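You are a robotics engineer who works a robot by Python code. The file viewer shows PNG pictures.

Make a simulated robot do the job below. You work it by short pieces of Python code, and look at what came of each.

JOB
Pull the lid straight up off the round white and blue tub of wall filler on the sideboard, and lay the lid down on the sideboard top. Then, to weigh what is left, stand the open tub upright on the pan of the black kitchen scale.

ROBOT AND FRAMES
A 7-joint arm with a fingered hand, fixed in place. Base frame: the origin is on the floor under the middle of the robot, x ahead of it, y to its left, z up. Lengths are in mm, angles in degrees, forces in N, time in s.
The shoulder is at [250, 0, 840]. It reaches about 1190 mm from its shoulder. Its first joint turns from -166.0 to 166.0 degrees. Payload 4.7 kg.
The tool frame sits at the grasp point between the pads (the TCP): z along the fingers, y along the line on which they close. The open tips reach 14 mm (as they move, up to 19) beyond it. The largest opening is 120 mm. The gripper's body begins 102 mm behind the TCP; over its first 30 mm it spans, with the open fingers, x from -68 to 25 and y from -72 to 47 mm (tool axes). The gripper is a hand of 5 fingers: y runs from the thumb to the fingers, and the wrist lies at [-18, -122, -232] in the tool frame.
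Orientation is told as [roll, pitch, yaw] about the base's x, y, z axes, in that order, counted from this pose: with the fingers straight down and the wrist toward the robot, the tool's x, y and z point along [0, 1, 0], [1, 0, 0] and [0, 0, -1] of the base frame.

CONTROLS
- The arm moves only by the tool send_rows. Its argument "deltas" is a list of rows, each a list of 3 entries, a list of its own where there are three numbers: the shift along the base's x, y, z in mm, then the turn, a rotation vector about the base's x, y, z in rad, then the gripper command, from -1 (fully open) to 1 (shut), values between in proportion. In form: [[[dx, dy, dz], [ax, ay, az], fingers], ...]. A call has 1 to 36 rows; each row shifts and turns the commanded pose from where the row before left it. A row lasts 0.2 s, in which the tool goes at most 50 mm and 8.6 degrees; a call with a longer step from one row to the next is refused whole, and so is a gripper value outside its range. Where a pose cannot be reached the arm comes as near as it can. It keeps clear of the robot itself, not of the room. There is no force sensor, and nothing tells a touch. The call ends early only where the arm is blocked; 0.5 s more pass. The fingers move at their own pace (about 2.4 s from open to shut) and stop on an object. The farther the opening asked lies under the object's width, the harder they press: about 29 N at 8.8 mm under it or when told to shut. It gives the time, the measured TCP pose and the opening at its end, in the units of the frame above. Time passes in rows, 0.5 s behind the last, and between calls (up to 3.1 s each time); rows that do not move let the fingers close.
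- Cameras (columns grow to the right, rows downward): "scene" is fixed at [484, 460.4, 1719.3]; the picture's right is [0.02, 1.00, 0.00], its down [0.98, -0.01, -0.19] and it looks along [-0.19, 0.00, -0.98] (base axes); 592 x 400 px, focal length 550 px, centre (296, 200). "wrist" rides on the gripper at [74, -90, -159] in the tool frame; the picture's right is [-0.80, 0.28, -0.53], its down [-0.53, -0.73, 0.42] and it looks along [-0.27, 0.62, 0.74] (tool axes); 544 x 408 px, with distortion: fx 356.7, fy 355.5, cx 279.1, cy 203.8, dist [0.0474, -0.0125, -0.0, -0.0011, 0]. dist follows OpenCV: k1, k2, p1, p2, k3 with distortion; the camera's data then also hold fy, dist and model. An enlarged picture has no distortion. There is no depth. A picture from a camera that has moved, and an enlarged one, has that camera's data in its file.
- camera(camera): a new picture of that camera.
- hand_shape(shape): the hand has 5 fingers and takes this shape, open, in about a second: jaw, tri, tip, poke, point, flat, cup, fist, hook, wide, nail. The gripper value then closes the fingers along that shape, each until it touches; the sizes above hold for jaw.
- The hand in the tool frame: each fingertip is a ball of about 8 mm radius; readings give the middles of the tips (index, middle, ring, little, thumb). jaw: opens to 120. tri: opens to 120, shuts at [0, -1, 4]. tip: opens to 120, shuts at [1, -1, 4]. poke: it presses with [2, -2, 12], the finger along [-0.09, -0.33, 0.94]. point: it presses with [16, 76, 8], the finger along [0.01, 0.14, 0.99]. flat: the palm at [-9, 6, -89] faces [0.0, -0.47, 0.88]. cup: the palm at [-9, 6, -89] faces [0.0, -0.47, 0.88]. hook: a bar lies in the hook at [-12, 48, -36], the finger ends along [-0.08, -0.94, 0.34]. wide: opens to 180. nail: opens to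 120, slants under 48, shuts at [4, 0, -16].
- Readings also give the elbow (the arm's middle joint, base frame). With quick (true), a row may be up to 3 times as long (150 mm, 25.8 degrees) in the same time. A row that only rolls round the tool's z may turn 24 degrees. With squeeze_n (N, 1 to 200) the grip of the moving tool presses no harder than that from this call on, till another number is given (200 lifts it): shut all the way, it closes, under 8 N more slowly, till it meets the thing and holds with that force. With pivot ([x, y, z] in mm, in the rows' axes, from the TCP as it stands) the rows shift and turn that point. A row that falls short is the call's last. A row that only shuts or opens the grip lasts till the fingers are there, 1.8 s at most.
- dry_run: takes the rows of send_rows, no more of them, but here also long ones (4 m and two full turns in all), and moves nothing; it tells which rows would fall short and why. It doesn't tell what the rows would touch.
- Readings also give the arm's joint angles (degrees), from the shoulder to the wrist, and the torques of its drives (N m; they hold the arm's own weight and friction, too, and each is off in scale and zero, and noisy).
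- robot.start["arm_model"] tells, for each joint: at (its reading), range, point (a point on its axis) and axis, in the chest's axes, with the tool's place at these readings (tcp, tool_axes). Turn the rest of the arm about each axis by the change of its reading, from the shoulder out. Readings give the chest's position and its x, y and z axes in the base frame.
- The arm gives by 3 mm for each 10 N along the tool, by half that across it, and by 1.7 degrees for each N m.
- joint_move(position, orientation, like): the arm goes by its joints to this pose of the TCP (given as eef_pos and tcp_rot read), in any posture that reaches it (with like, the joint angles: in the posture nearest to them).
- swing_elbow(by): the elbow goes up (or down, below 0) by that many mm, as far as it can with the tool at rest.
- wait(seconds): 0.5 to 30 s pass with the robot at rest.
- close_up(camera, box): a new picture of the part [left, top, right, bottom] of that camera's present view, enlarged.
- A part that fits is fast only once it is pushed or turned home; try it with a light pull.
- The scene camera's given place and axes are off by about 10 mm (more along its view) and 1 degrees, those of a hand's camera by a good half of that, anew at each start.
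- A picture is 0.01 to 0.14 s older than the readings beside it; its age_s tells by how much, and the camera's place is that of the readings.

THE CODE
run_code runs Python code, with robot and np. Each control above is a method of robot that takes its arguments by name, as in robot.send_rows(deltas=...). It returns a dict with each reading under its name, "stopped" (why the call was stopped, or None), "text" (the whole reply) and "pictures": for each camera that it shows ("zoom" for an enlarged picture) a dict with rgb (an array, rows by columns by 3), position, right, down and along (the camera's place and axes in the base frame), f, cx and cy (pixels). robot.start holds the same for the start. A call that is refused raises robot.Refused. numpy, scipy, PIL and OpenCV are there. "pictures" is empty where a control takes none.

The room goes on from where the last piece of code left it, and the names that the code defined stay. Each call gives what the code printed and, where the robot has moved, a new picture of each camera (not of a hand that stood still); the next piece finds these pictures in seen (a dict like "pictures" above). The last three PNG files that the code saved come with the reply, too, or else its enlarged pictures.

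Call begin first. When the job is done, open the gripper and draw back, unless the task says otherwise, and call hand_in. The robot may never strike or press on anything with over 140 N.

Request:
begin()

```text
The code runs in /workdir/runs/start0.
time: 0.0
eef_pos: [488.9, 291.0, 1067.1]
tcp_rot: [0.0, 0.0, 0.1]
gripper_width: 119.5
shape: jaw
fingertips: [[7.1, 67.7, 4.1], [-13.3, 67.8, 5.1], [-33.4, 68.4, 0.7], [-51.1, 66.7, -22.3], [0.8, -69.2, 2.4]]
joint angles: [-66.9, -26.9, 10.7, 112.4, -35.8, 71.3, 74.9]
joint torques: [-1.11, -3.45, -11.84, -14.3, -1.47, -0.48, -0.12]
elbow: [197.2, -125.4, 1300.0]
chest position: [249.7, -0.3, 840.7]
chest axes: [[1.0, 0.0, -0.0001], [0.0, 1.0, 0.0], [0.0001, 0.0, 1.0]]
at 0 s; pictures: scene, wrist
```

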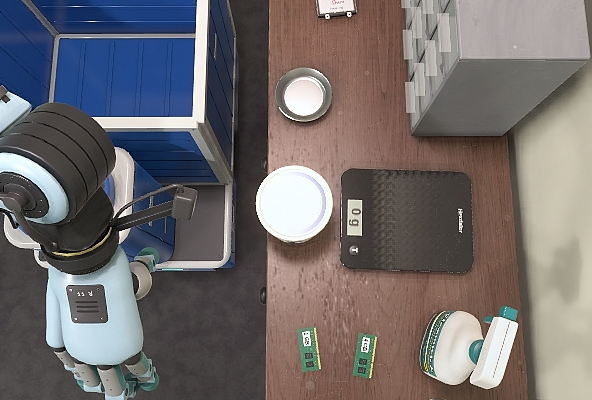

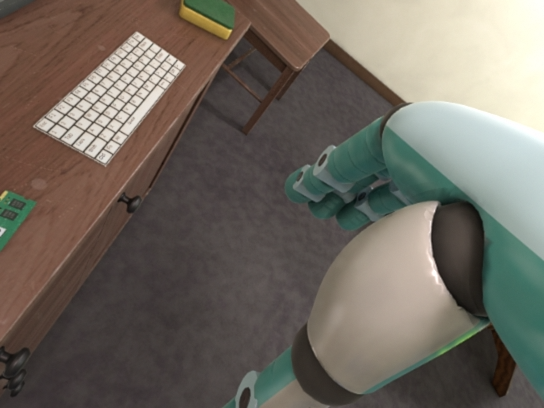

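```python
import json
for k,v in robot.start.items():
    if k!='pictures': print(k, v)
for k,v in robot.start['pictures'].items():
    print(k,{a:b for a,b in v.items() if a!='rgb'})
r=robot.close_up(camera='scene', box=[240,150,360,260])
print({a:b for a,b in r['pictures']['zoom'].items() if a!='rgb'})
r=robot.close_up(camera='scene', box=[320,150,500,290])
r=robot.close_up(camera='scene', box=[240,0,592,400])
```

```text
stopped None
text time: 0.0
eef_pos: [488.9, 291.0, 1067.1]
tcp_rot: [0.0, 0.0, 0.1]
gripper_width: 119.5
shape: jaw
fingertips: [[7.1, 67.7, 4.1], [-13.3, 67.8, 5.1], [-33.4, 68.4, 0.7], [-51.1, 66.7, -22.3], [0.8, -69.2, 2.4]]
joint angles: [-66.9, -26.9, 10.7, 112.4, -35.8, 71.3, 74.9]
joint torques: [-1.11, -3.45, -11.84, -14.3, -1.47, -0.48, -0.12]
elbow: [197.2, -125.4, 1300.0]
chest position: [249.7, -0.3, 840.7]
chest axes: [[1.0, 0.0, -0.0001], [0.0, 1.0, 0.0], [0.0001, 0.0, 1.0]]
time 0.0
eef_pos [488.9, 291.0, 1067.1]
tcp_rot [0.0, 0.0, 0.1]
gripper_width 119.5
shape jaw
fingertips [[7.1, 67.7, 4.1], [-13.3, 67.8, 5.1], [-33.4, 68.4, 0.7], [-51.1, 66.7, -22.3], [0.8, -69.2, 2.4]]
joint angles [-66.9, -26.9, 10.7, 112.4, -35.8, 71.3, 74.9]
joint torques [-1.11, -3.45, -11.84, -14.3, -1.47, -0.48, -0.12]
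elbow [197.2, -125.4, 1300.0]
chest position [249.7, -0.3, 840.7]
chest axes [[1.0, 0.0, -0.0001], [0.0, 1.0, 0.0], [0.0001, 0.0, 1.0]]
arm_model {'at': [-66.93, -26.93, 10.7, 112.41, -35.76, 71.31, 74.92], 'range': [[-164.0, 164.0], [-84.0, 118.0], [-26.0, 95.0], [2.0, 147.0], [-164.0, 164.0], [-115.0, 115.0], [-172.0, 172.0]], 'point': [[-0.1, 0.0, -159.9], [-0.1, 0.0, 0.1], [-43.3, -101.6, 217.5], [-54.1, -126.7, 463.4], [1.6, 4.1, 490.8], [116.2, 273.0, 459.2], [158.3, 273.0, 403.2]], 'axis': [[0.0001, 0.0, -1.0], [-0.92, 0.3918, -0.0001], [-0.92, 0.3918, -0.0001], [-0.92, 0.3918, -0.0001], [0.3896, 0.9147, -0.1076], [-0.7712, 0.2601, -0.5811], [0.6018, 0.0, -0.7986]], 'slides': [False, False, False, False, False, False, False], 'tcp': [238.6, 290.9, 226.9], 'tool_axes': [[-0.0001, 1.0, 0.0], [1.0, 0.0001, 0.0], [0.0, 0.0, -1.0]]}
scene {'position': array([ 484. ,  460.4, 1719.3]), 'right': array([0.0153, 0.9999, 0.    ]), 'down': array([ 0.9807, -0.015 , -0.1949]), 'along': array([-0.1949,  0.003 , -0.9808]), 'f': 549.5, 'cx': 296.0, 'cy': 200.0, 'age_s': 0.091}
wrist {'position': array([ 399.2,  364.6, 1223.7]), 'right': array([ 0.2813, -0.8033,  0.5249]), 'down': array([-0.7328, -0.533 , -0.4229]), 'along': array([ 0.6195, -0.2657, -0.7387]), 'f': 356.7, 'cx': 279.1, 'cy': 203.8, 'fy': 355.5, 'dist': array([ 0.0474, -0.0125, -0.    , -0.0011,  0.    ]), 'model': 'radial', 'age_s': 0.096}
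{'position': array([ 484. ,  460.4, 1719.3]), 'right': array([0.0153, 0.9999, 0.    ]), 'down': array([ 0.9807, -0.015 , -0.1949]), 'along': array([-0.1949,  0.003 , -0.9808]), 'f': 1998.2, 'cx': 281.5, 'cy': 181.8, 'age_s': 0.091}
at 0 s; pictures: 002_zoom.png, 003_zoom.png, 004_zoom.png
```

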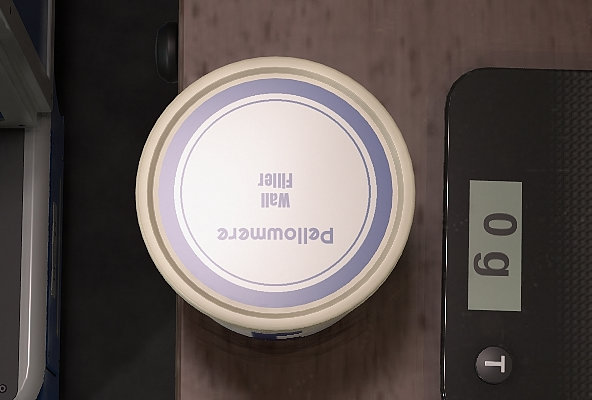

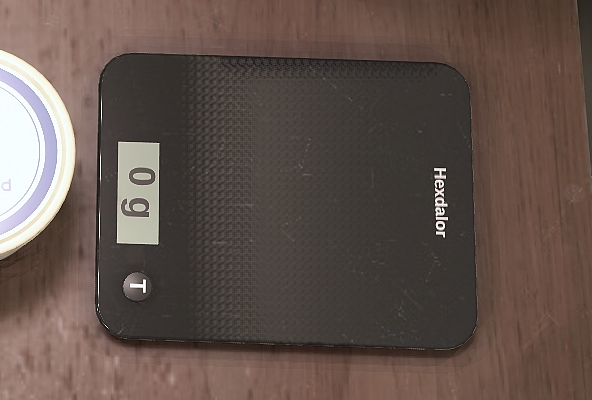

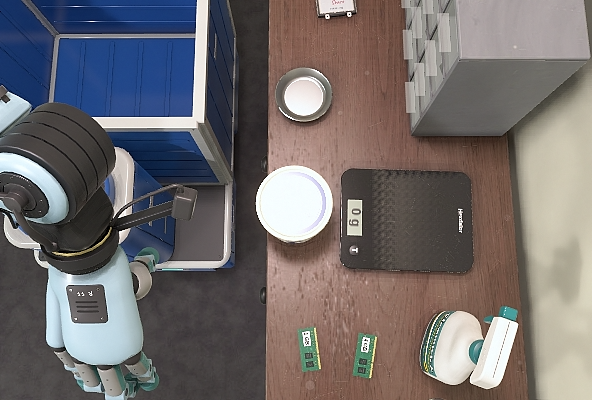

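```python
import cv2
from scipy.spatial.transform import Rotation as Rot
from PIL import Image, ImageDraw
R0=np.array([[0,1,0],[1,0,0],[0,0,-1.]]).T
def Rof(rpy): return Rot.from_euler('xyz',rpy,degrees=True).as_matrix()@R0
def rpyof(R): return Rot.from_matrix(R@R0.T).as_euler('xyz',degrees=True)
def K(p): return np.array([[p['f'],0,p['cx']],[0,p.get('fy',p['f']),p['cy']],[0,0,1.]])
def CR(p): return np.array([p['right'],p['down'],p['along']],float)
def ray(p,uv):
    d=np.array(p.get('dist',np.zeros(5)),float)
    n=cv2.undistortPoints(np.array([[uv]],float),K(p),d)[0,0]
    v=CR(p).T@np.array([n[0],n[1],1]); return np.array(p['position'],float), v/np.linalg.norm(v)
def proj(p,P):
    P=np.atleast_2d(np.array(P,float)); c=(P-p['position'])@CR(p).T
    d=np.array(p.get('dist',np.zeros(5)),float)
    return cv2.projectPoints(c,np.zeros(3),np.zeros(3),K(p),d)[0][:,0]
def onz(p,uv,z):
    o,v=ray(p,uv); return o+v*(z-o[2])/v[2]
def tri(obs):
    A=np.zeros((3,3));b=np.zeros(3);rs=[]
    for p,uv in obs:
        o,v=ray(p,uv);M=np.eye(3)-np.outer(v,v);A+=M;b+=M@o;rs.append((o,M))
    X=np.linalg.solve(A,b); return X,[np.linalg.norm(M@(X-o)) for o,M in rs]
S0=robot.start['pictures']['scene'];W0=robot.start['pictures']['wrist']
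print(tri([(S0,(263,295)),(W0,(14,357))]))
print(tri([(S0,(319,370)),(W0,(5,191))]))
print(tri([(S0,(302,372)),(W0,(36,201))]))
r=robot.close_up(camera='wrist', box=[0,150,200,408])
r=robot.close_up(camera='scene', box=[250,270,400,400])
```

```text
(array([452.01065873, 401.19956309, 649.6780535 ]), [np.float64(5.65320077120701), np.float64(5.653200771206992)])
(array([577.87911166, 501.73772173, 777.00028752]), [np.float64(6.955899645167108), np.float64(6.955899645167193)])
(array([581.76122547, 472.90398451, 779.3796794 ]), [np.float64(5.443788557141989), np.float64(5.443788557141857)])
at 0 s; pictures: 005_zoom.png, 006_zoom.png
```

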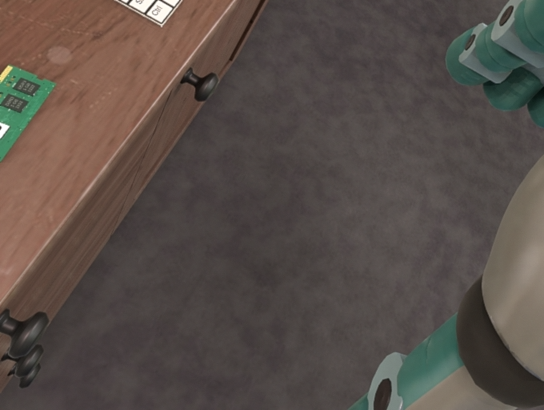

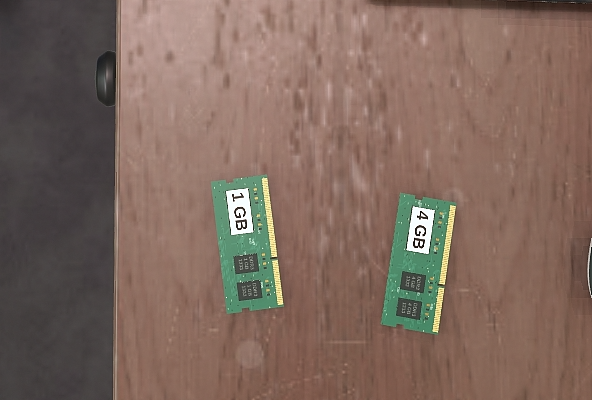

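```python
state={'pos':np.array(robot.start['eef_pos'],float),'R':Rof(robot.start['tcp_rot']),'g':-1.0}
last=robot.start
def show(r):
    print('t',r['time'],'pos',r['eef_pos'],'rot',r['tcp_rot'],'w',r['gripper_width'],'stop',r['stopped'])
    print('  q',r['joint angles'],'tau',r['joint torques'],'elbow',r['elbow'])
    print('  tips',r['fingertips'])
def mkrows(pos,R,g,step=35,astep=7,p0=None,R0_=None,n=None):
    p0=state['pos'] if p0 is None else p0; Ra=state['R'] if R0_ is None else R0_
    d=np.array(pos,float)-p0; rv=Rot.from_matrix(R@Ra.T).as_rotvec()
    if n is None: n=int(max(1,np.ceil(np.linalg.norm(d)/step),np.ceil(np.degrees(np.linalg.norm(rv))/astep)))
    return [[(d/n).tolist(),(rv/n).tolist(),float(g)] for i in range(n)]
def sync(r):
    state['pos']=np.array(r['eef_pos'],float); state['R']=Rof(r['tcp_rot'])
def move(pos=None,R=None,g=None,step=35,astep=7,pr=True,n=None,**kw):
    global last
    pos=state['pos'] if pos is None else np.array(pos,float); R=state['R'] if R is None else R; g=state['g'] if g is None else g
    rows=mkrows(pos,R,g,step,astep,n=n)
    for i in range(0,len(rows),36):
        r=robot.send_rows(deltas=rows[i:i+36],**kw); last=r
        if r['stopped']:
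            show(r); print(r['text']); sync(r); state['g']=g; raise RuntimeError('stopped')
    state.update(pos=pos.copy(),R=R.copy(),g=g)
    if pr: show(r)
    return r
def dry(pos,R):
    r=robot.dry_run(deltas=mkrows(pos,R,state['g'],60,12)); print(r['text']); return r
dry([489,291,1080],Rof([0,0,90]))
r=move([489,291,1080],Rof([0,0,90]))
```

```text
every row is in reach
fingertips at the last pose, as now bent (base frame): [[482.0, 359.0, 1076.0], [502.0, 359.0, 1075.0], [522.0, 360.0, 1080.0], [540.0, 358.0, 1102.0], [489.0, 222.0, 1077.0]]
t 3.2 pos [488.7, 291.3, 1080.8] rot [-0.2, -0.1, 90.2] w 119.9 stop None
  q [-33.3, -25.5, 10.3, 110.0, 33.4, 66.6, -65.4] tau [-0.68, -3.97, -12.09, -14.8, 1.4, -0.68, -0.11] elbow [142.1, -70.5, 1306.2]
  tips [[7.1, 67.7, 4.1], [-13.3, 67.8, 5.1], [-33.4, 68.4, 0.7], [-51.1, 66.7, -22.3], [0.8, -69.2, 2.4]]
at 3 s; pictures: scene, wrist
```

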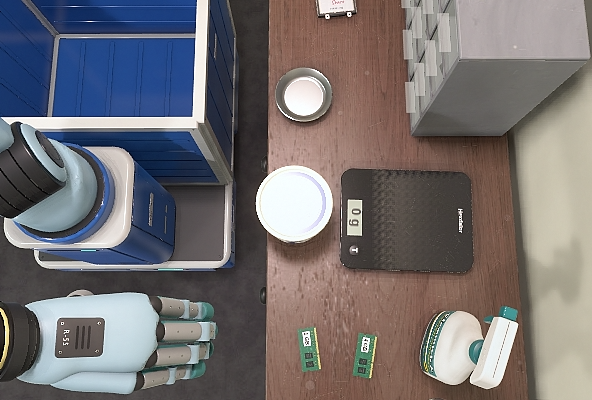

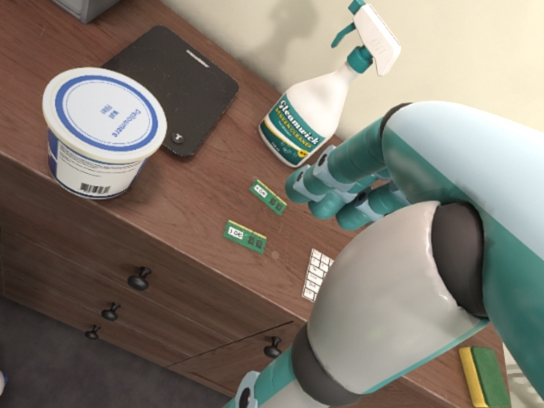

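```python
W1=seen['wrist'];S1=seen['scene']
Z1=robot.close_up(camera='wrist', box=[20,55,210,205])['pictures']['zoom']
Z2=robot.close_up(camera='wrist', box=[150,110,330,270])['pictures']['zoom']
Z3=robot.close_up(camera='scene', box=[280,220,440,390])['pictures']['zoom']
```

```text
at 3 s; pictures: 010_zoom.png, 011_zoom.png, 012_zoom.png
```

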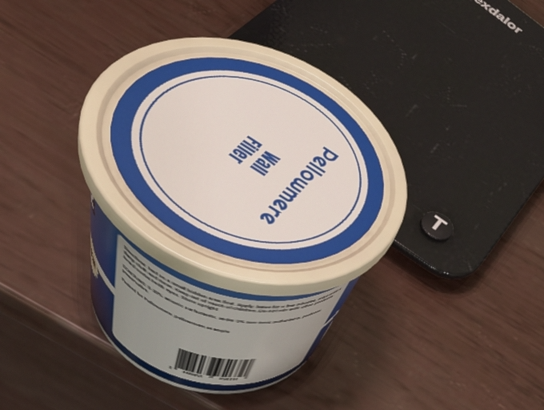

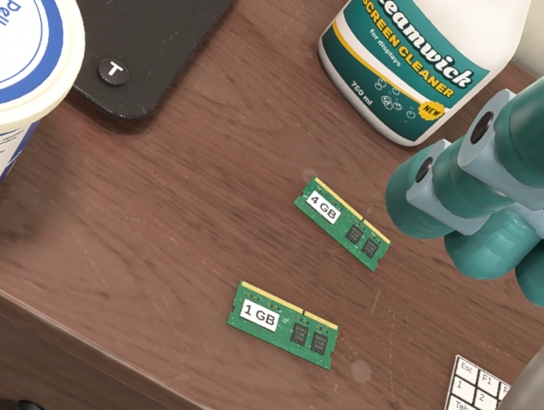

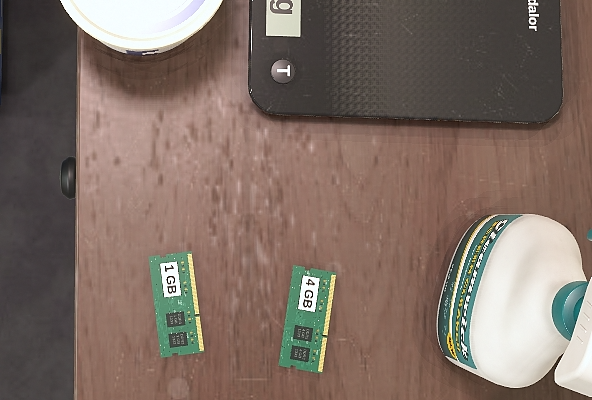

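```python
np.set_printoptions(precision=1,suppress=True,linewidth=160)
pairs={'ram1a':((242,281),(190,251)),'ram1b':((339,325),(204,351)),'ram1c':((330,369),(161,357)),'ram1d':((227,323),(149,257)),
'ram4a':((315,177),(336,272)),'ram4b':((391,241),(322,373)),'ram4c':((374,271),(279,366)),'T':((114,71),(283,71)),'spot':((360,372),(178,388))}
for k,(a,b) in pairs.items():
    X,e=tri([(Z2,a),(Z3,b)]);print(k,X,np.array(e))
ZL=dict(S0,f=1998.2,cx=281.5,cy=181.8)
print('P',tri([(Z1,(331,156)),(ZL,(327,236))]))
print('e',tri([(Z1,(267,219)),(ZL,(222,233))]))
print('wall',tri([(Z1,(272,163)),(ZL,(275,200))]))
```

```text
ram1a [510.7 491.5 798.2] [1.9 1.9]
ram1b [576.6 500.  799.7] [2.8 2.8]
ram1c [580.6 470.5 799.7] [2.3 2.3]
ram1d [514.1 463.1 796.7] [2.2 2.2]
ram4a [525.8 592.9 794.7] [2.7 2.7]
ram4b [591.5 580.6 797.5] [3.8 3.8]
ram4c [586.9 551.3 797.7] [3.3 3.3]
T [387.1 558.7 812.1] [2.7 2.7]
spot [601.2 482.  795.7] [2.7 2.7]
P (array([343.3, 481.3, 902.8]), [np.float64(1.6393280382866713), np.float64(1.6393280382866044)])
e (array([341.4, 437.8, 902.5]), [np.float64(1.5008629277812608), np.float64(1.5008629277811387)])
wall (array([328.9, 460. , 904.9]), [np.float64(0.9035667401187546), np.float64(0.9035667401187296)])
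at 3 s; pictures: none, as the robot has not moved
```

```python
views=[W0,W1]
def snap(name=None):
    p=robot.camera(camera='wrist')['pictures']['wrist']; p=dict(p); p['tcp']=np.array(last['eef_pos']); p['rot']=np.array(last['tcp_rot']); views.append(p)
    if name: Image.fromarray(p['rgb']).resize((1088,816),Image.LANCZOS).save(name)
    return p
W0['tcp']=np.array(robot.start['eef_pos']);W0['rot']=np.array(robot.start['tcp_rot'])
W1['tcp']=np.array(last['eef_pos']);W1['rot']=np.array(last['tcp_rot'])
move([700,330,1120],Rof([0,0,90])); snap('v2.png')
move([900,380,1150],Rof([0,0,80])); snap('v3.png')
move([560,400,1150],Rof([0,0,90])); snap('v4.png')
```

```text
t 5.2 pos [699.2, 330.1, 1120.0] rot [0.1, -0.2, 90.1] w 119.9 stop None
  q [-23.9, 0.3, 8.1, 82.9, 34.9, 74.9, -71.3] tau [-0.99, -14.68, -17.2, -14.12, 1.42, -0.57, -0.14] elbow [323.9, 32.5, 1318.5]
  tips [[7.1, 67.7, 4.1], [-13.3, 67.8, 5.1], [-33.4, 68.4, 0.7], [-51.1, 66.7, -22.3], [0.8, -69.2, 2.4]]
t 7.0 pos [898.9, 379.4, 1147.7] rot [-0.1, -0.1, 80.0] w 119.9 stop None
  q [-21.7, 30.7, -0.6, 46.6, 31.1, 82.9, -56.6] tau [-1.34, -25.04, -21.39, -13.48, 1.34, -0.84, -0.08] elbow [514.8, 101.0, 1241.6]
  tips [[7.1, 67.7, 4.1], [-13.3, 67.8, 5.1], [-33.4, 68.4, 0.7], [-51.1, 66.7, -22.3], [0.8, -69.2, 2.4]]
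t 9.6 pos [559.2, 399.7, 1149.5] rot [-0.2, 0.2, 89.9] w 119.9 stop None
  q [-40.4, -9.8, 8.9, 88.9, 29.1, 68.7, -54.7] tau [-0.71, -10.56, -15.91, -14.67, 1.24, -0.97, -0.09] elbow [246.4, -1.9, 1324.7]
  tips [[7.1, 67.7, 4.1], [-13.3, 67.8, 5.1], [-33.4, 68.4, 0.7], [-51.1, 66.7, -22.3], [0.8, -69.2, 2.4]]
at 10 s; pictures: scene, wrist, v2.png, v3.png, v4.png
```

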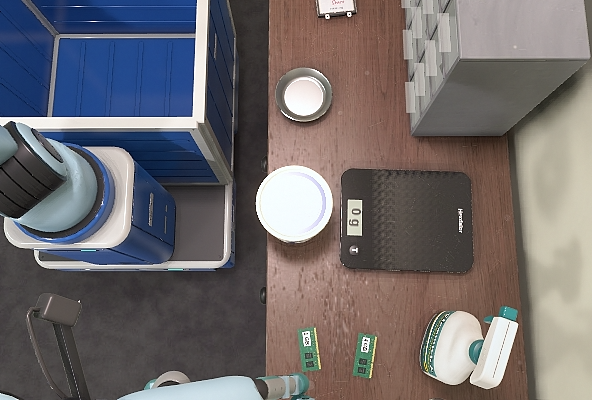

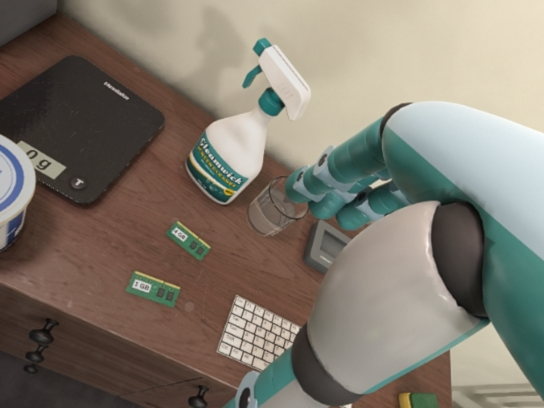

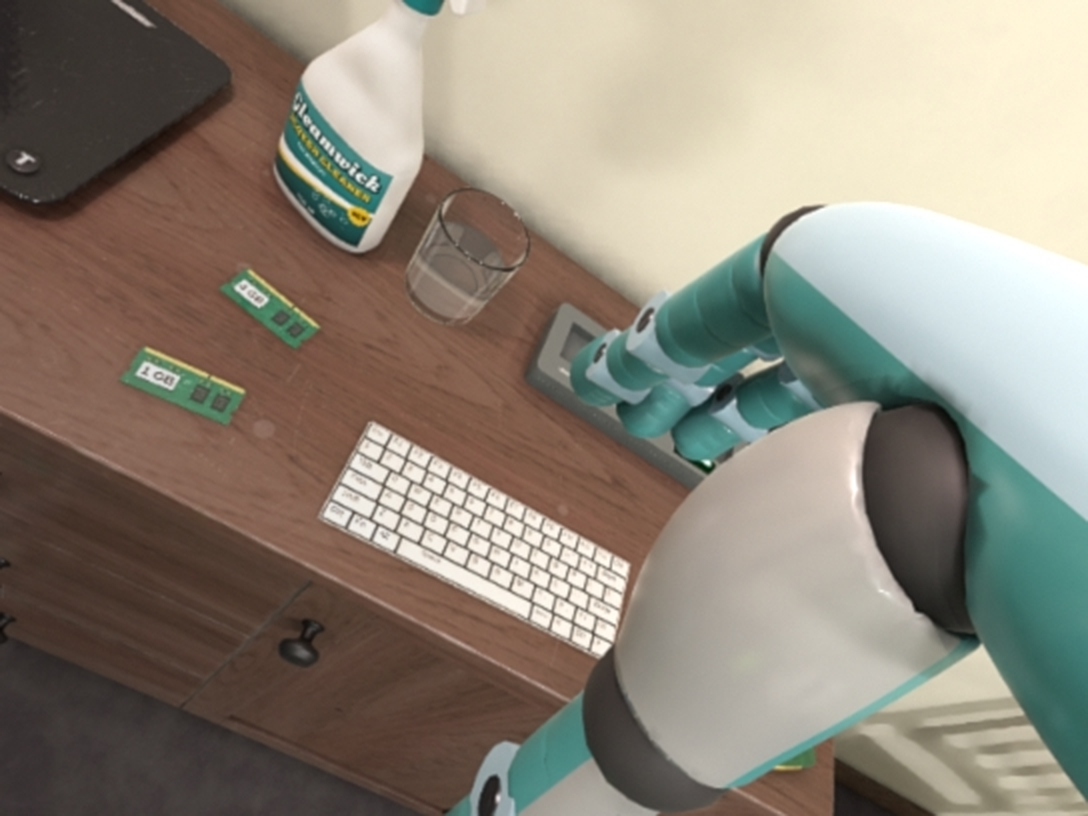

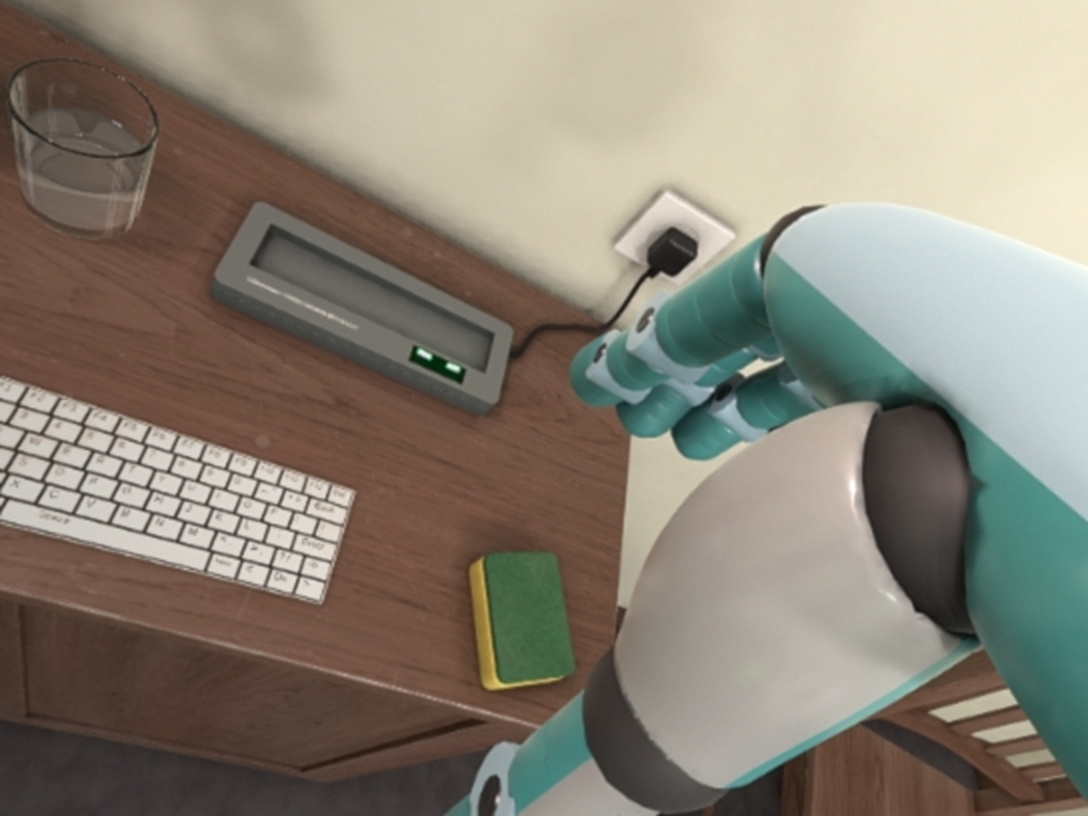

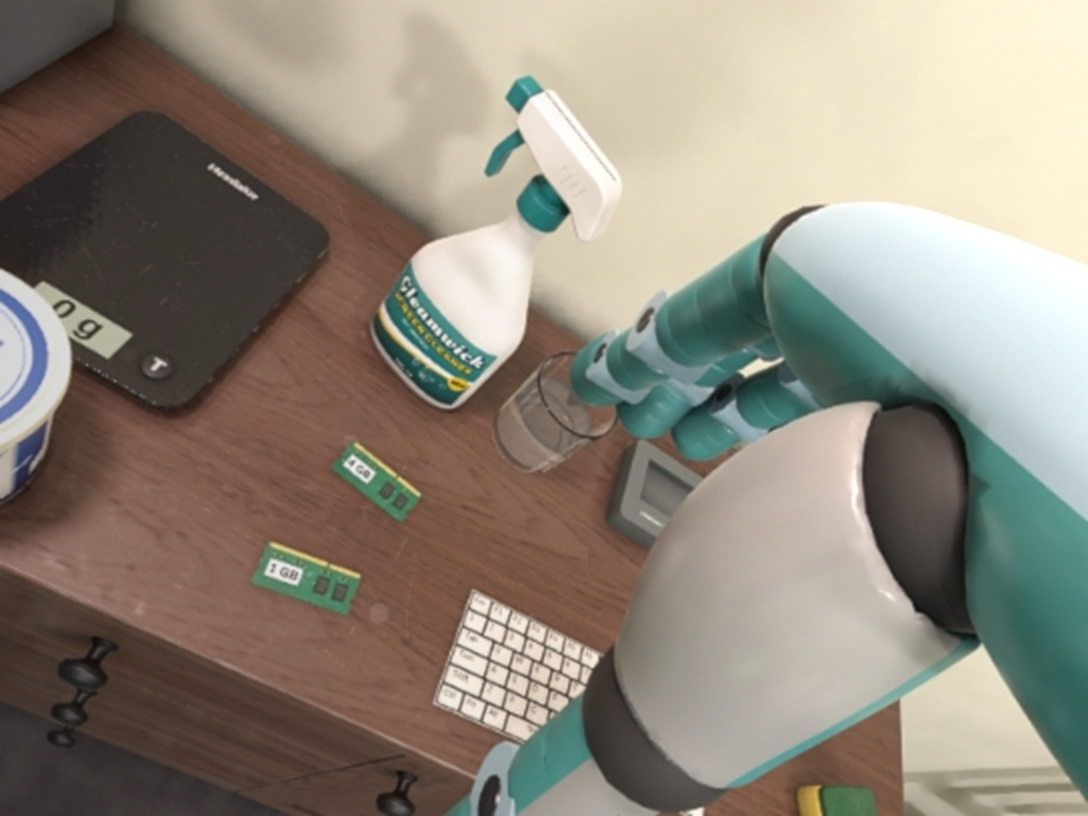

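```python
move([400,400,1120],Rof([0,0,90]),pr=False); snap('v5.png')
move([250,450,1120],Rof([0,0,100]),pr=False); snap('v6.png')
move([400,400,1080],Rof([0,0,130]),pr=True); snap('v7.png')
```

```text
t 14.4 pos [398.2, 399.2, 1078.6] rot [0.1, -0.4, 130.0] w 119.9 stop None
  q [-52.6, -16.5, 14.4, 98.9, 37.5, 77.1, -84.1] tau [-1.72, -7.88, -15.11, -14.4, 1.57, -0.12, -0.06] elbow [228.6, -30.0, 1318.5]
  tips [[7.1, 67.7, 4.1], [-13.3, 67.8, 5.1], [-33.4, 68.4, 0.7], [-51.1, 66.7, -22.3], [0.8, -69.2, 2.4]]
at 14 s; pictures: scene, wrist, v5.png, v6.png, v7.png
```

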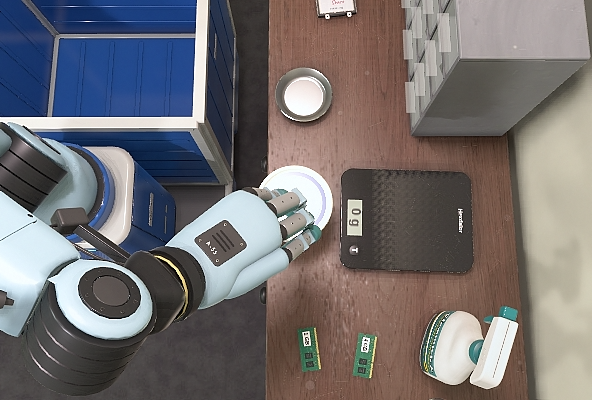

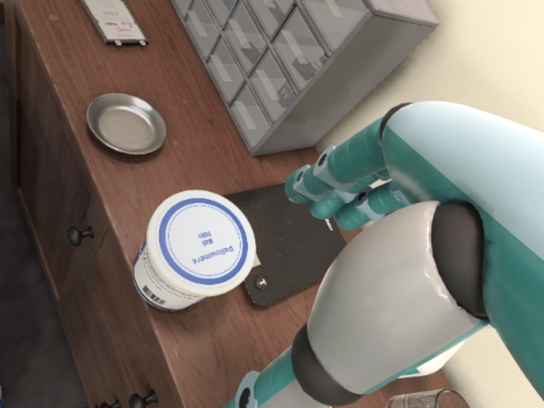

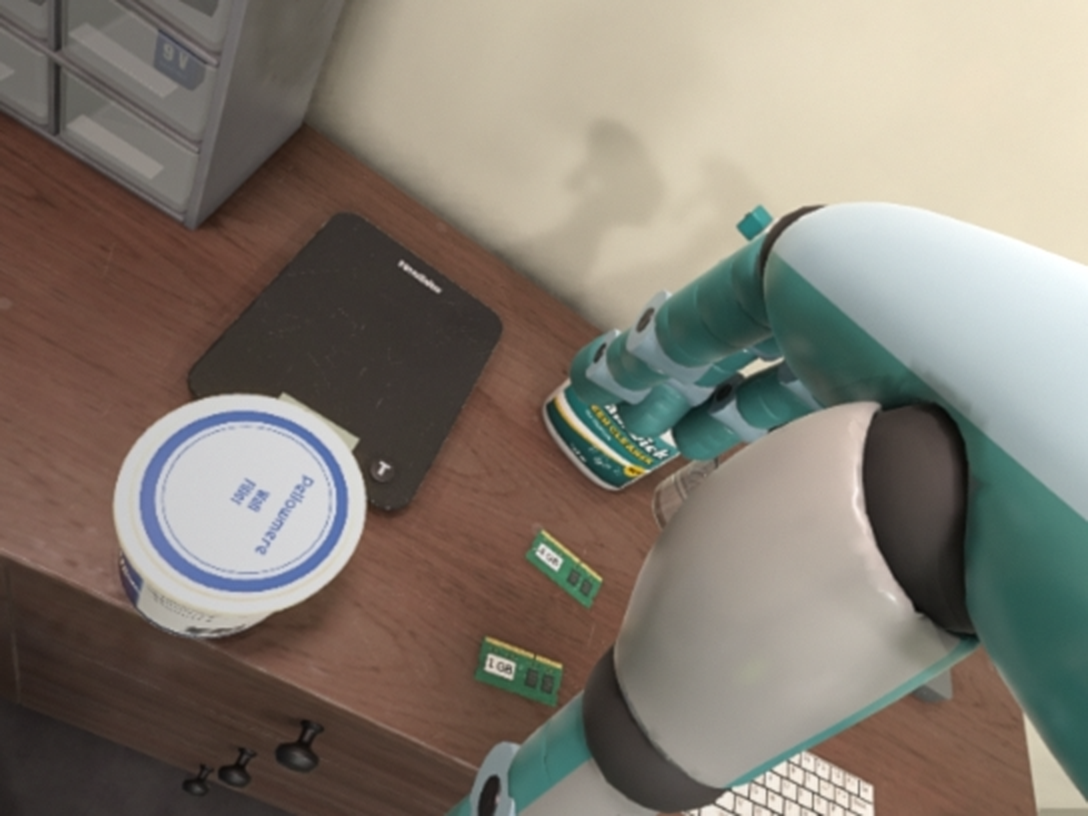

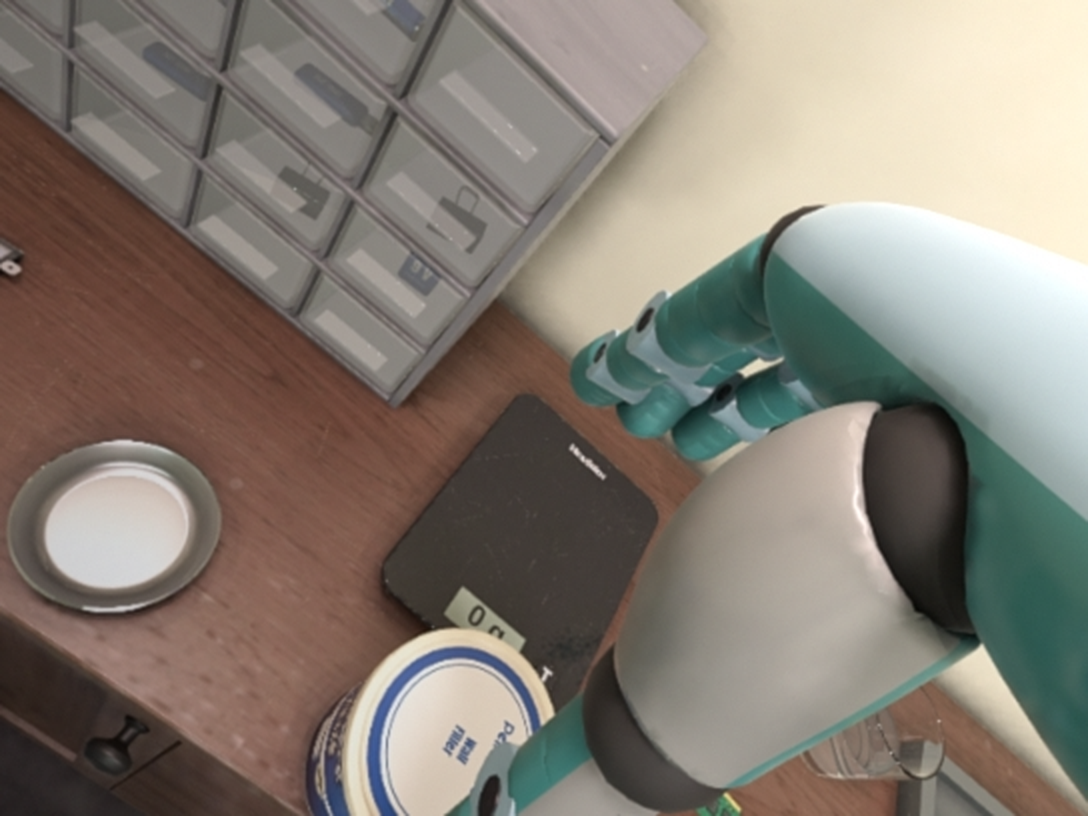

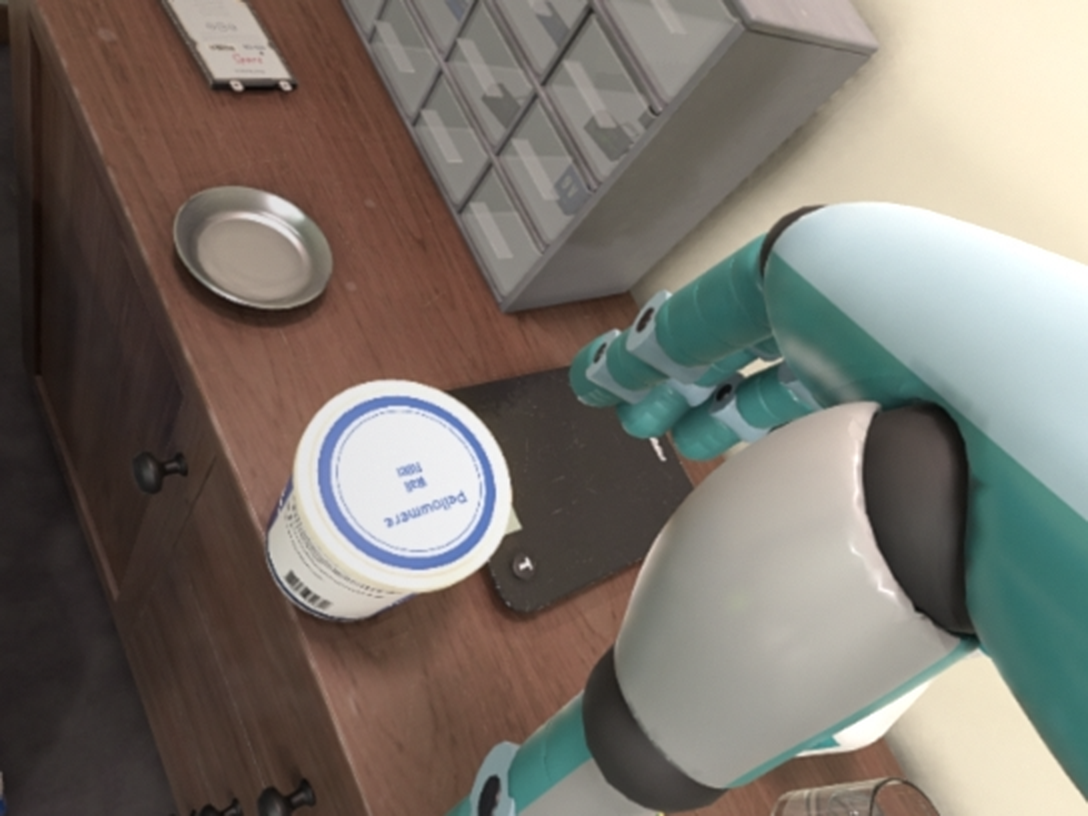

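```python
def Rx(a): return Rot.from_euler('x',a,degrees=True).as_matrix()
def Ry(a): return Rot.from_euler('y',a,degrees=True).as_matrix()
def Rz(a): return Rot.from_euler('z',a,degrees=True).as_matrix()
# nominal camera in tool frame
Rt=Rof(W1['rot']); camt=Rt.T@(W1['position']-W1['tcp']); camR=CR(W1)@Rt
print(camt,camR.round(3).tolist())
def camat(pos,R):
    c=camR@R.T
    return dict(W1,position=np.array(pos)+R@camt,right=c[0],down=c[1],along=c[2])
for pos,R in [([460,340,950],Rz(15)@Rx(25)@Rof([0,0,90])),([500,350,930],Rz(35)@Rx(30)@Rof([0,0,90])),([480,350,900],Rz(30)@Rx(35)@Rof([0,0,90]))]:
    c=camat(pos,R);print(c['position'],proj(c,[[322,460,903],[322,460,800]]))
    dry(pos,R)
```

```text
[  72.8  -90.5 -156.6] [[-0.805, 0.278, -0.523], [-0.53, -0.733, 0.427], [-0.265, 0.621, 0.738]]
[ 428.1  178.  1053.7] [[161.1 140.6]
 [113.  219.9]]
every row is in reach
fingertips at the last pose, as now bent (base frame): [[436.0, 399.0, 975.0], [455.0, 405.0, 974.0], [475.0, 409.0, 979.0], [495.0, 403.0, 998.0], [475.0, 281.0, 918.0]]
[ 530.2  179.9 1020.4] [[192.8 137. ]
 [143.3 213. ]]
every row is in reach
fingertips at the last pose, as now bent (base frame): [[459.0, 396.0, 960.0], [475.0, 408.0, 959.0], [492.0, 418.0, 964.0], [514.0, 418.0, 982.0], [533.0, 302.0, 893.0]]
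[498.9 171.6 976.4] [[197.9 129.8]
 [142.4 214.6]]
every row is in reach
fingertips at the last pose, as now bent (base frame): [[444.0, 397.0, 935.0], [461.0, 407.0, 935.0], [480.0, 415.0, 939.0], [502.0, 412.0, 956.0], [507.0, 302.0, 858.0]]
at 14 s; pictures: scene, wrist
```

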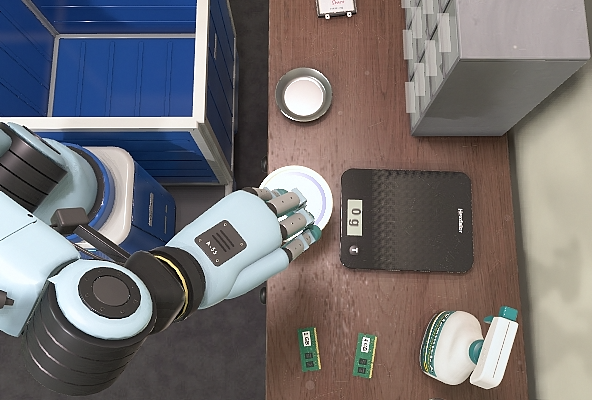

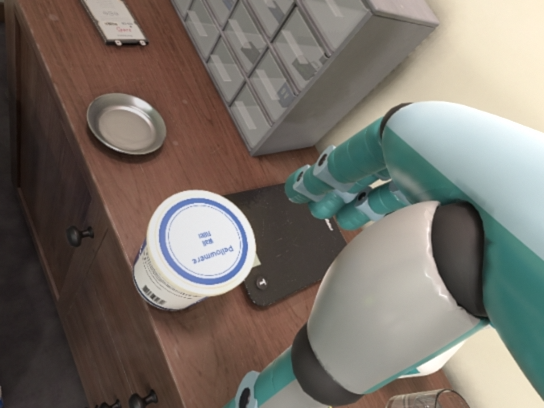

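```python
move([500,350,1050],Rz(25)@Rx(20)@Rof([0,0,90]),pr=False)
move([490,350,950],Rz(25)@Rx(25)@Rof([0,0,90])); snap('v8.png')
move([480,350,900],Rz(30)@Rx(38)@Rof([0,0,90])); p=snap('v9.png')
uv=proj(p,[322,460,855])[0]
Z9=robot.close_up(camera='wrist', box=[int(uv[0]-110),int(uv[1]-85),int(uv[0]+110),int(uv[1]+85)])['pictures']['zoom']
Image.fromarray(Z9['rgb']).resize((1088,816),Image.LANCZOS).save('z9.png')
print(Z9['rgb'].shape)
```

```text
t 16.9 pos [490.1, 349.7, 949.2] rot [-0.1, -25.0, 114.9] w 119.9 stop None
  q [-26.0, -17.2, 23.6, 116.8, 66.6, 74.2, -119.8] tau [-0.55, -8.62, -15.12, -12.32, 1.87, 1.04, -0.08] elbow [247.4, 0.4, 1308.3]
  tips [[7.1, 67.7, 4.1], [-13.3, 67.8, 5.1], [-33.4, 68.4, 0.7], [-51.1, 66.7, -22.3], [0.8, -69.2, 2.4]]
t 18.0 pos [480.4, 351.0, 900.5] rot [-0.2, -38.0, 120.1] w 119.9 stop None
  q [-22.7, -12.1, 30.9, 118.0, 74.4, 83.9, -137.2] tau [-1.52, -9.85, -15.74, -10.63, 1.53, 1.65, -0.08] elbow [313.4, 23.7, 1295.0]
  tips [[7.1, 67.7, 4.1], [-13.3, 67.8, 5.1], [-33.4, 68.4, 0.7], [-51.1, 66.7, -22.3], [0.8, -69.2, 2.4]]
(410, 544, 3)
at 18 s; pictures: scene, wrist, v8.png, v9.png, z9.png
```

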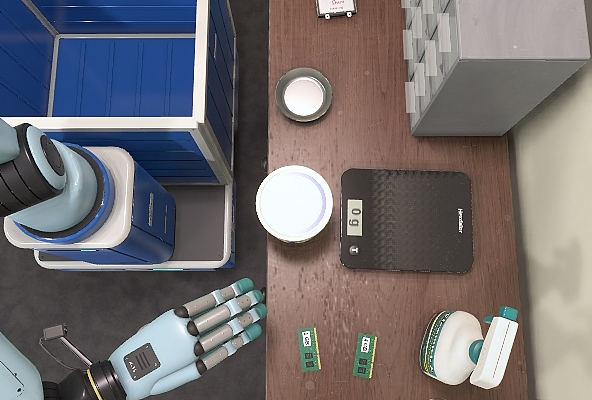

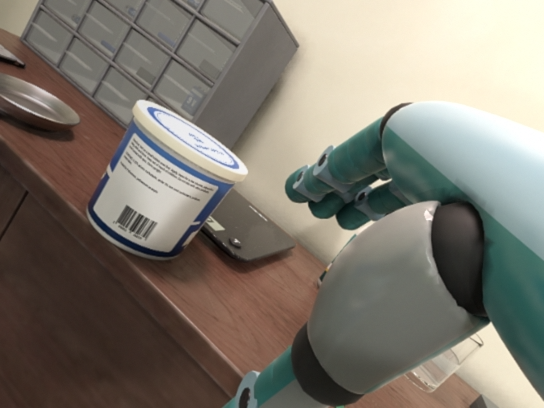

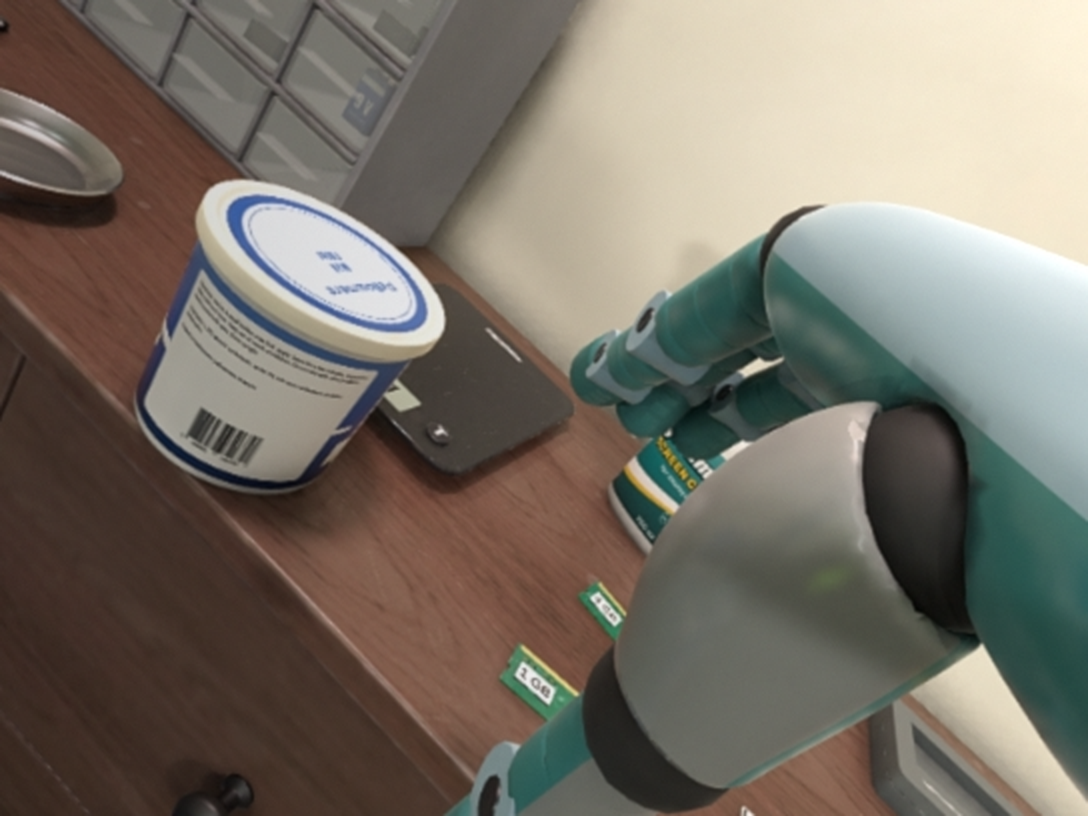

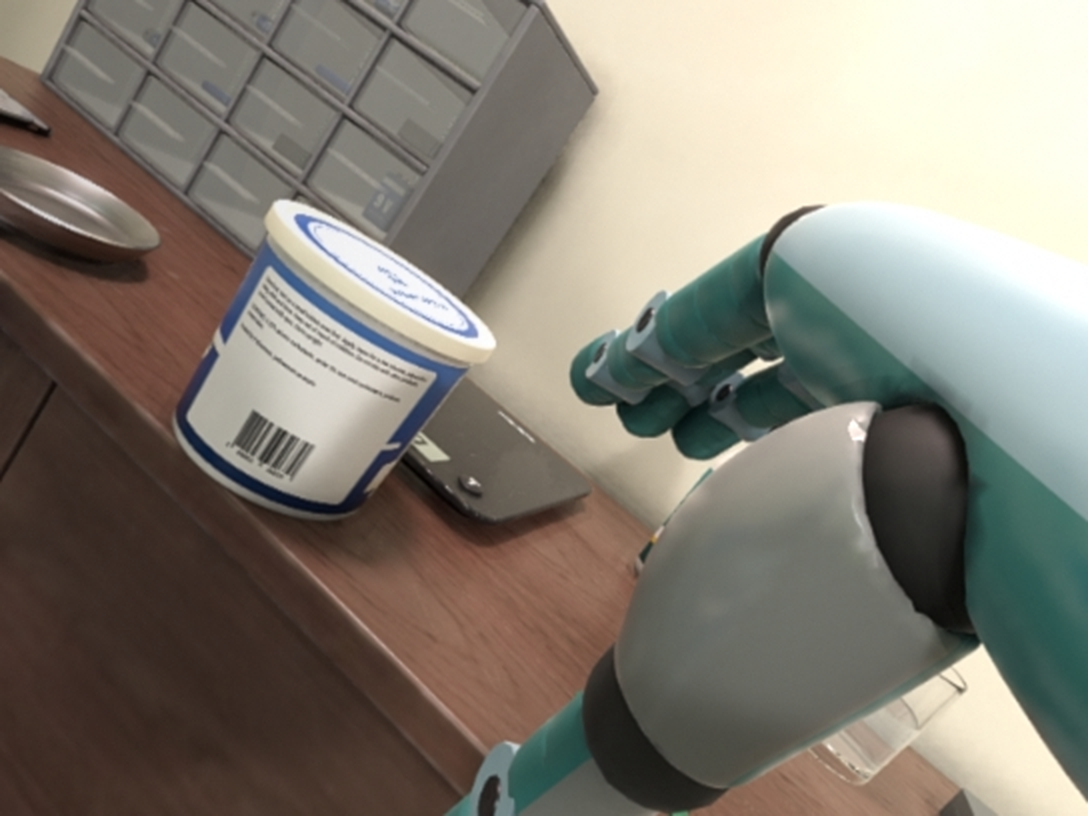

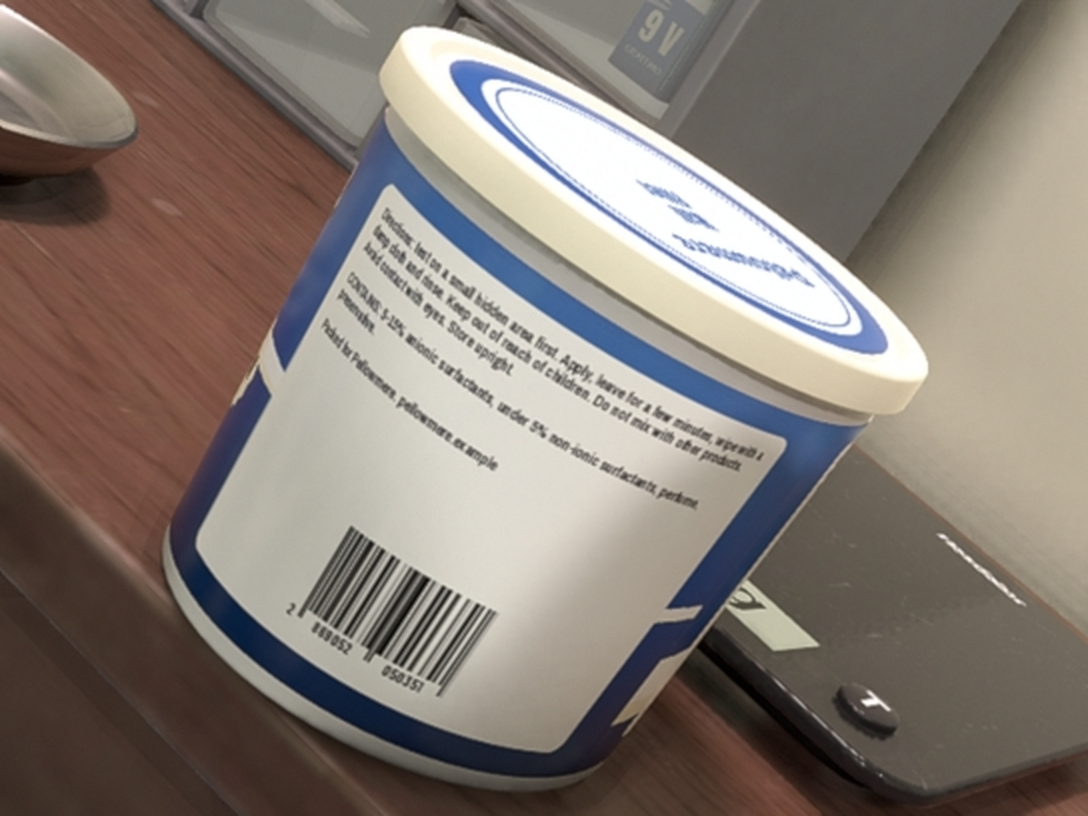

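```python
from scipy.optimize import least_squares
V={i:v for i,v in enumerate(views)}
print(len(views))
def h(u,v): return ((u+0.5)/2-0.5+0.0,(v+0.5)/2-0.5+0.0)
obs2={'T':{2:(23,160),4:(155,366),5:(382,469),7:(524,566),8:(439,432),9:(474,483)},
'r1a':{2:(146,347),4:(271,542),5:(487,636),8:(521,644)},'r1b':{2:(245,391),4:(361,573),5:(563,665)},'r1c':{2:(229,423),4:(346,615),5:(555,706)},'r1d':{2:(120,379),4:(251,581),5:(475,680),8:(500,679)},
'r4a':{2:(248,268),4:(354,441),5:(541,529),8:(598,581)},'r4b':{2:(320,327),4:(421,495),5:(602,581)},'r4c':{2:(296,349),4:(401,522),5:(590,607)},
'cb':{5:(191,229),6:(394,407),7:(505,312)},'ctb':{6:(707,38),7:(878,47),9:(598,92)},'ctf':{6:(613,140),7:(747,25)},
'k1':{2:(371,421),4:(473,589)},'k2':{2:(319,517),4:(433,704),0:(210,332)},'k3':{3:(355,490),0:(274,62)},'k4':{3:(322,603),0:(372,132)},
'sp':{2:(263,428),4:(379,613)},'sp2':{6:(196,364),7:(369,203)}}
obs=[]
for k,d in obs2.items():
    for i,uv in d.items(): obs.append((k,i,V[i],h(*uv)))
for k,k2 in [('r1a','ram1a'),('r1b','ram1b'),('r1c','ram1c'),('r1d','ram1d'),('r4a','ram4a'),('r4b','ram4b'),('r4c','ram4c'),('T','T'),('sp','spot')]:
    obs.append((k,1,Z2,pairs[k2][0])); obs.append((k,'s',Z3,pairs[k2][1]))
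obs+= [('cb','s',S0,(413,136)),('ctb','s',S0,(589,59)),('ctf','s',S0,(459,58))]
# blue ring outer edge
def ringpts(p,c,rad=62):
    rgb=p['rgb'].astype(float); pts=[]
    b=(rgb[...,2]-rgb[...,0])/(rgb.sum(2)+30)
    from scipy.ndimage import map_coordinates
    for a in np.radians(np.arange(0,360,10)):
        rr=np.arange(40,55,0.2); P=np.c_[c[0]+rr*np.cos(a),c[1]+rr*np.sin(a),0*rr+c[2]]
        uv=proj(p,P)
        if uv.min()<1 or uv[:,0].max()>rgb.shape[1]-2 or uv[:,1].max()>rgb.shape[0]-2: continue
        s=map_coordinates(b,[uv[:,1],uv[:,0]],order=1); i=s.argmax(); th=(s[i]+s[-8:].mean())/2
        if s[i]-s[-8:].mean()<0.03: continue
        j=i
        while j<len(s)-1 and s[j]>th: j+=1
        pts.append(uv[j])
    return np.array(pts)
def ringblob(p,seed):
    rgb=p['rgb'].astype(float)
    b=(rgb[...,2]-rgb[...,0])/(rgb.sum(2)+30)
    return b
for i in (1,5,6,7,8,9):
    print(i, proj(V[i],[323,460,903]))
names=sorted(set(o[0] for o in obs))
X0={k:tri([(o[2],o[3]) for o in obs if o[0]==k])[0] for k in names}
def corr(p,i,x):
    p=dict(p); C=CR(p)
    if i=='s':
        C=C@Rot.from_rotvec(x[9:12]).as_matrix(); p['position']=p['position']+x[6:9]
    else:
        R=Rof(V[i]['rot']) if not isinstance(i,np.ndarray) else i
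        C=C@R@Rot.from_rotvec(x[3:6]).as_matrix()@R.T; p['position']=p['position']+R@x[0:3]
    p['right'],p['down'],p['along']=C; return p
def res(x):
    r=[]
    for k,i,p,uv in obs:
        j=names.index(k); q=corr(p,i,x)
        sc=356/p['f'] if i!='s' else 550/p['f']
        r+=list((proj(q,x[12+3*j:15+3*j])[0]-uv)*sc/0.8)
    r+=list(x[:3]/4)+list(x[3:6]/0.008)+list(x[6:9]/10)+list(x[9:12]/0.015)
    return np.array(r)
x0=np.r_[np.zeros(12),np.concatenate([X0[k] for k in names])]
sol=least_squares(res,x0,loss='soft_l1',x_scale='jac'); xs=sol.x
print(np.sqrt(np.mean(res(x0)**2)),np.sqrt(np.mean(sol.fun**2)))
print(xs[:3],np.degrees(xs[3:6]).round(2).tolist(),xs[6:9],np.degrees(xs[9:12]).round(2).tolist())
for j,k in enumerate(names): print(k,X0[k],xs[12+3*j:15+3*j])
```

```text
10
1 [[111.4 112.7]]
5 [[126.  249.4]]
6 [[227.6 373.1]]
7 [[203.4 239.3]]
8 [[166.  133.5]]
9 [[194.5 140. ]]
1.5455723109756732 0.5388910485266363
[ 1.8 -2.7 -0.5] [0.92, -0.29, -0.08] [1.4 4.4 1.7] [-0.06, -0.56, -1.13]
T [385.9 556.2 818.2] [380.9 560.7 821.3]
cb [181.6 671.4 786.2] [177.2 669.4 800.1]
ctb [ 180.2  825.5 1090.2] [ 177.2  821.7 1100.4]
ctf [ 180.6  666.3 1088.6] [ 177.2  664.6 1095.8]
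k1 [658.6 532.8 795.2] [654.8 538.3 798.8]
k2 [663.8 448.9 782.8] [657.9 449.4 800. ]
k3 [908.8 544.9 784. ] [903.2 544.5 802. ]
k4 [913.1 456.1 782.1] [907.1 457.6 800.1]
r1a [509.5 491.3 801.1] [505.1 497.3 801.6]
r1b [575.3 500.5 799.3] [570.5 506.1 802.3]
r1c [579.4 471.4 799. ] [574.9 477.1 801. ]
r1d [512.3 462.2 801.1] [507.9 468.1 801. ]
r4a [522.9 591.3 799.3] [518.2 597.4 802.2]
r4b [589.7 580.3 797.8] [584.6 585.8 802.2]
r4c [585.1 551.9 798.1] [580.3 557.3 802. ]
sp [599.7 481.7 797.8] [595.  488.2 799.1]
sp2 [ 64.1 591.  790.9] [ 60.8 591.7 801.8]
at 18 s; pictures: none, as the robot has not moved
```

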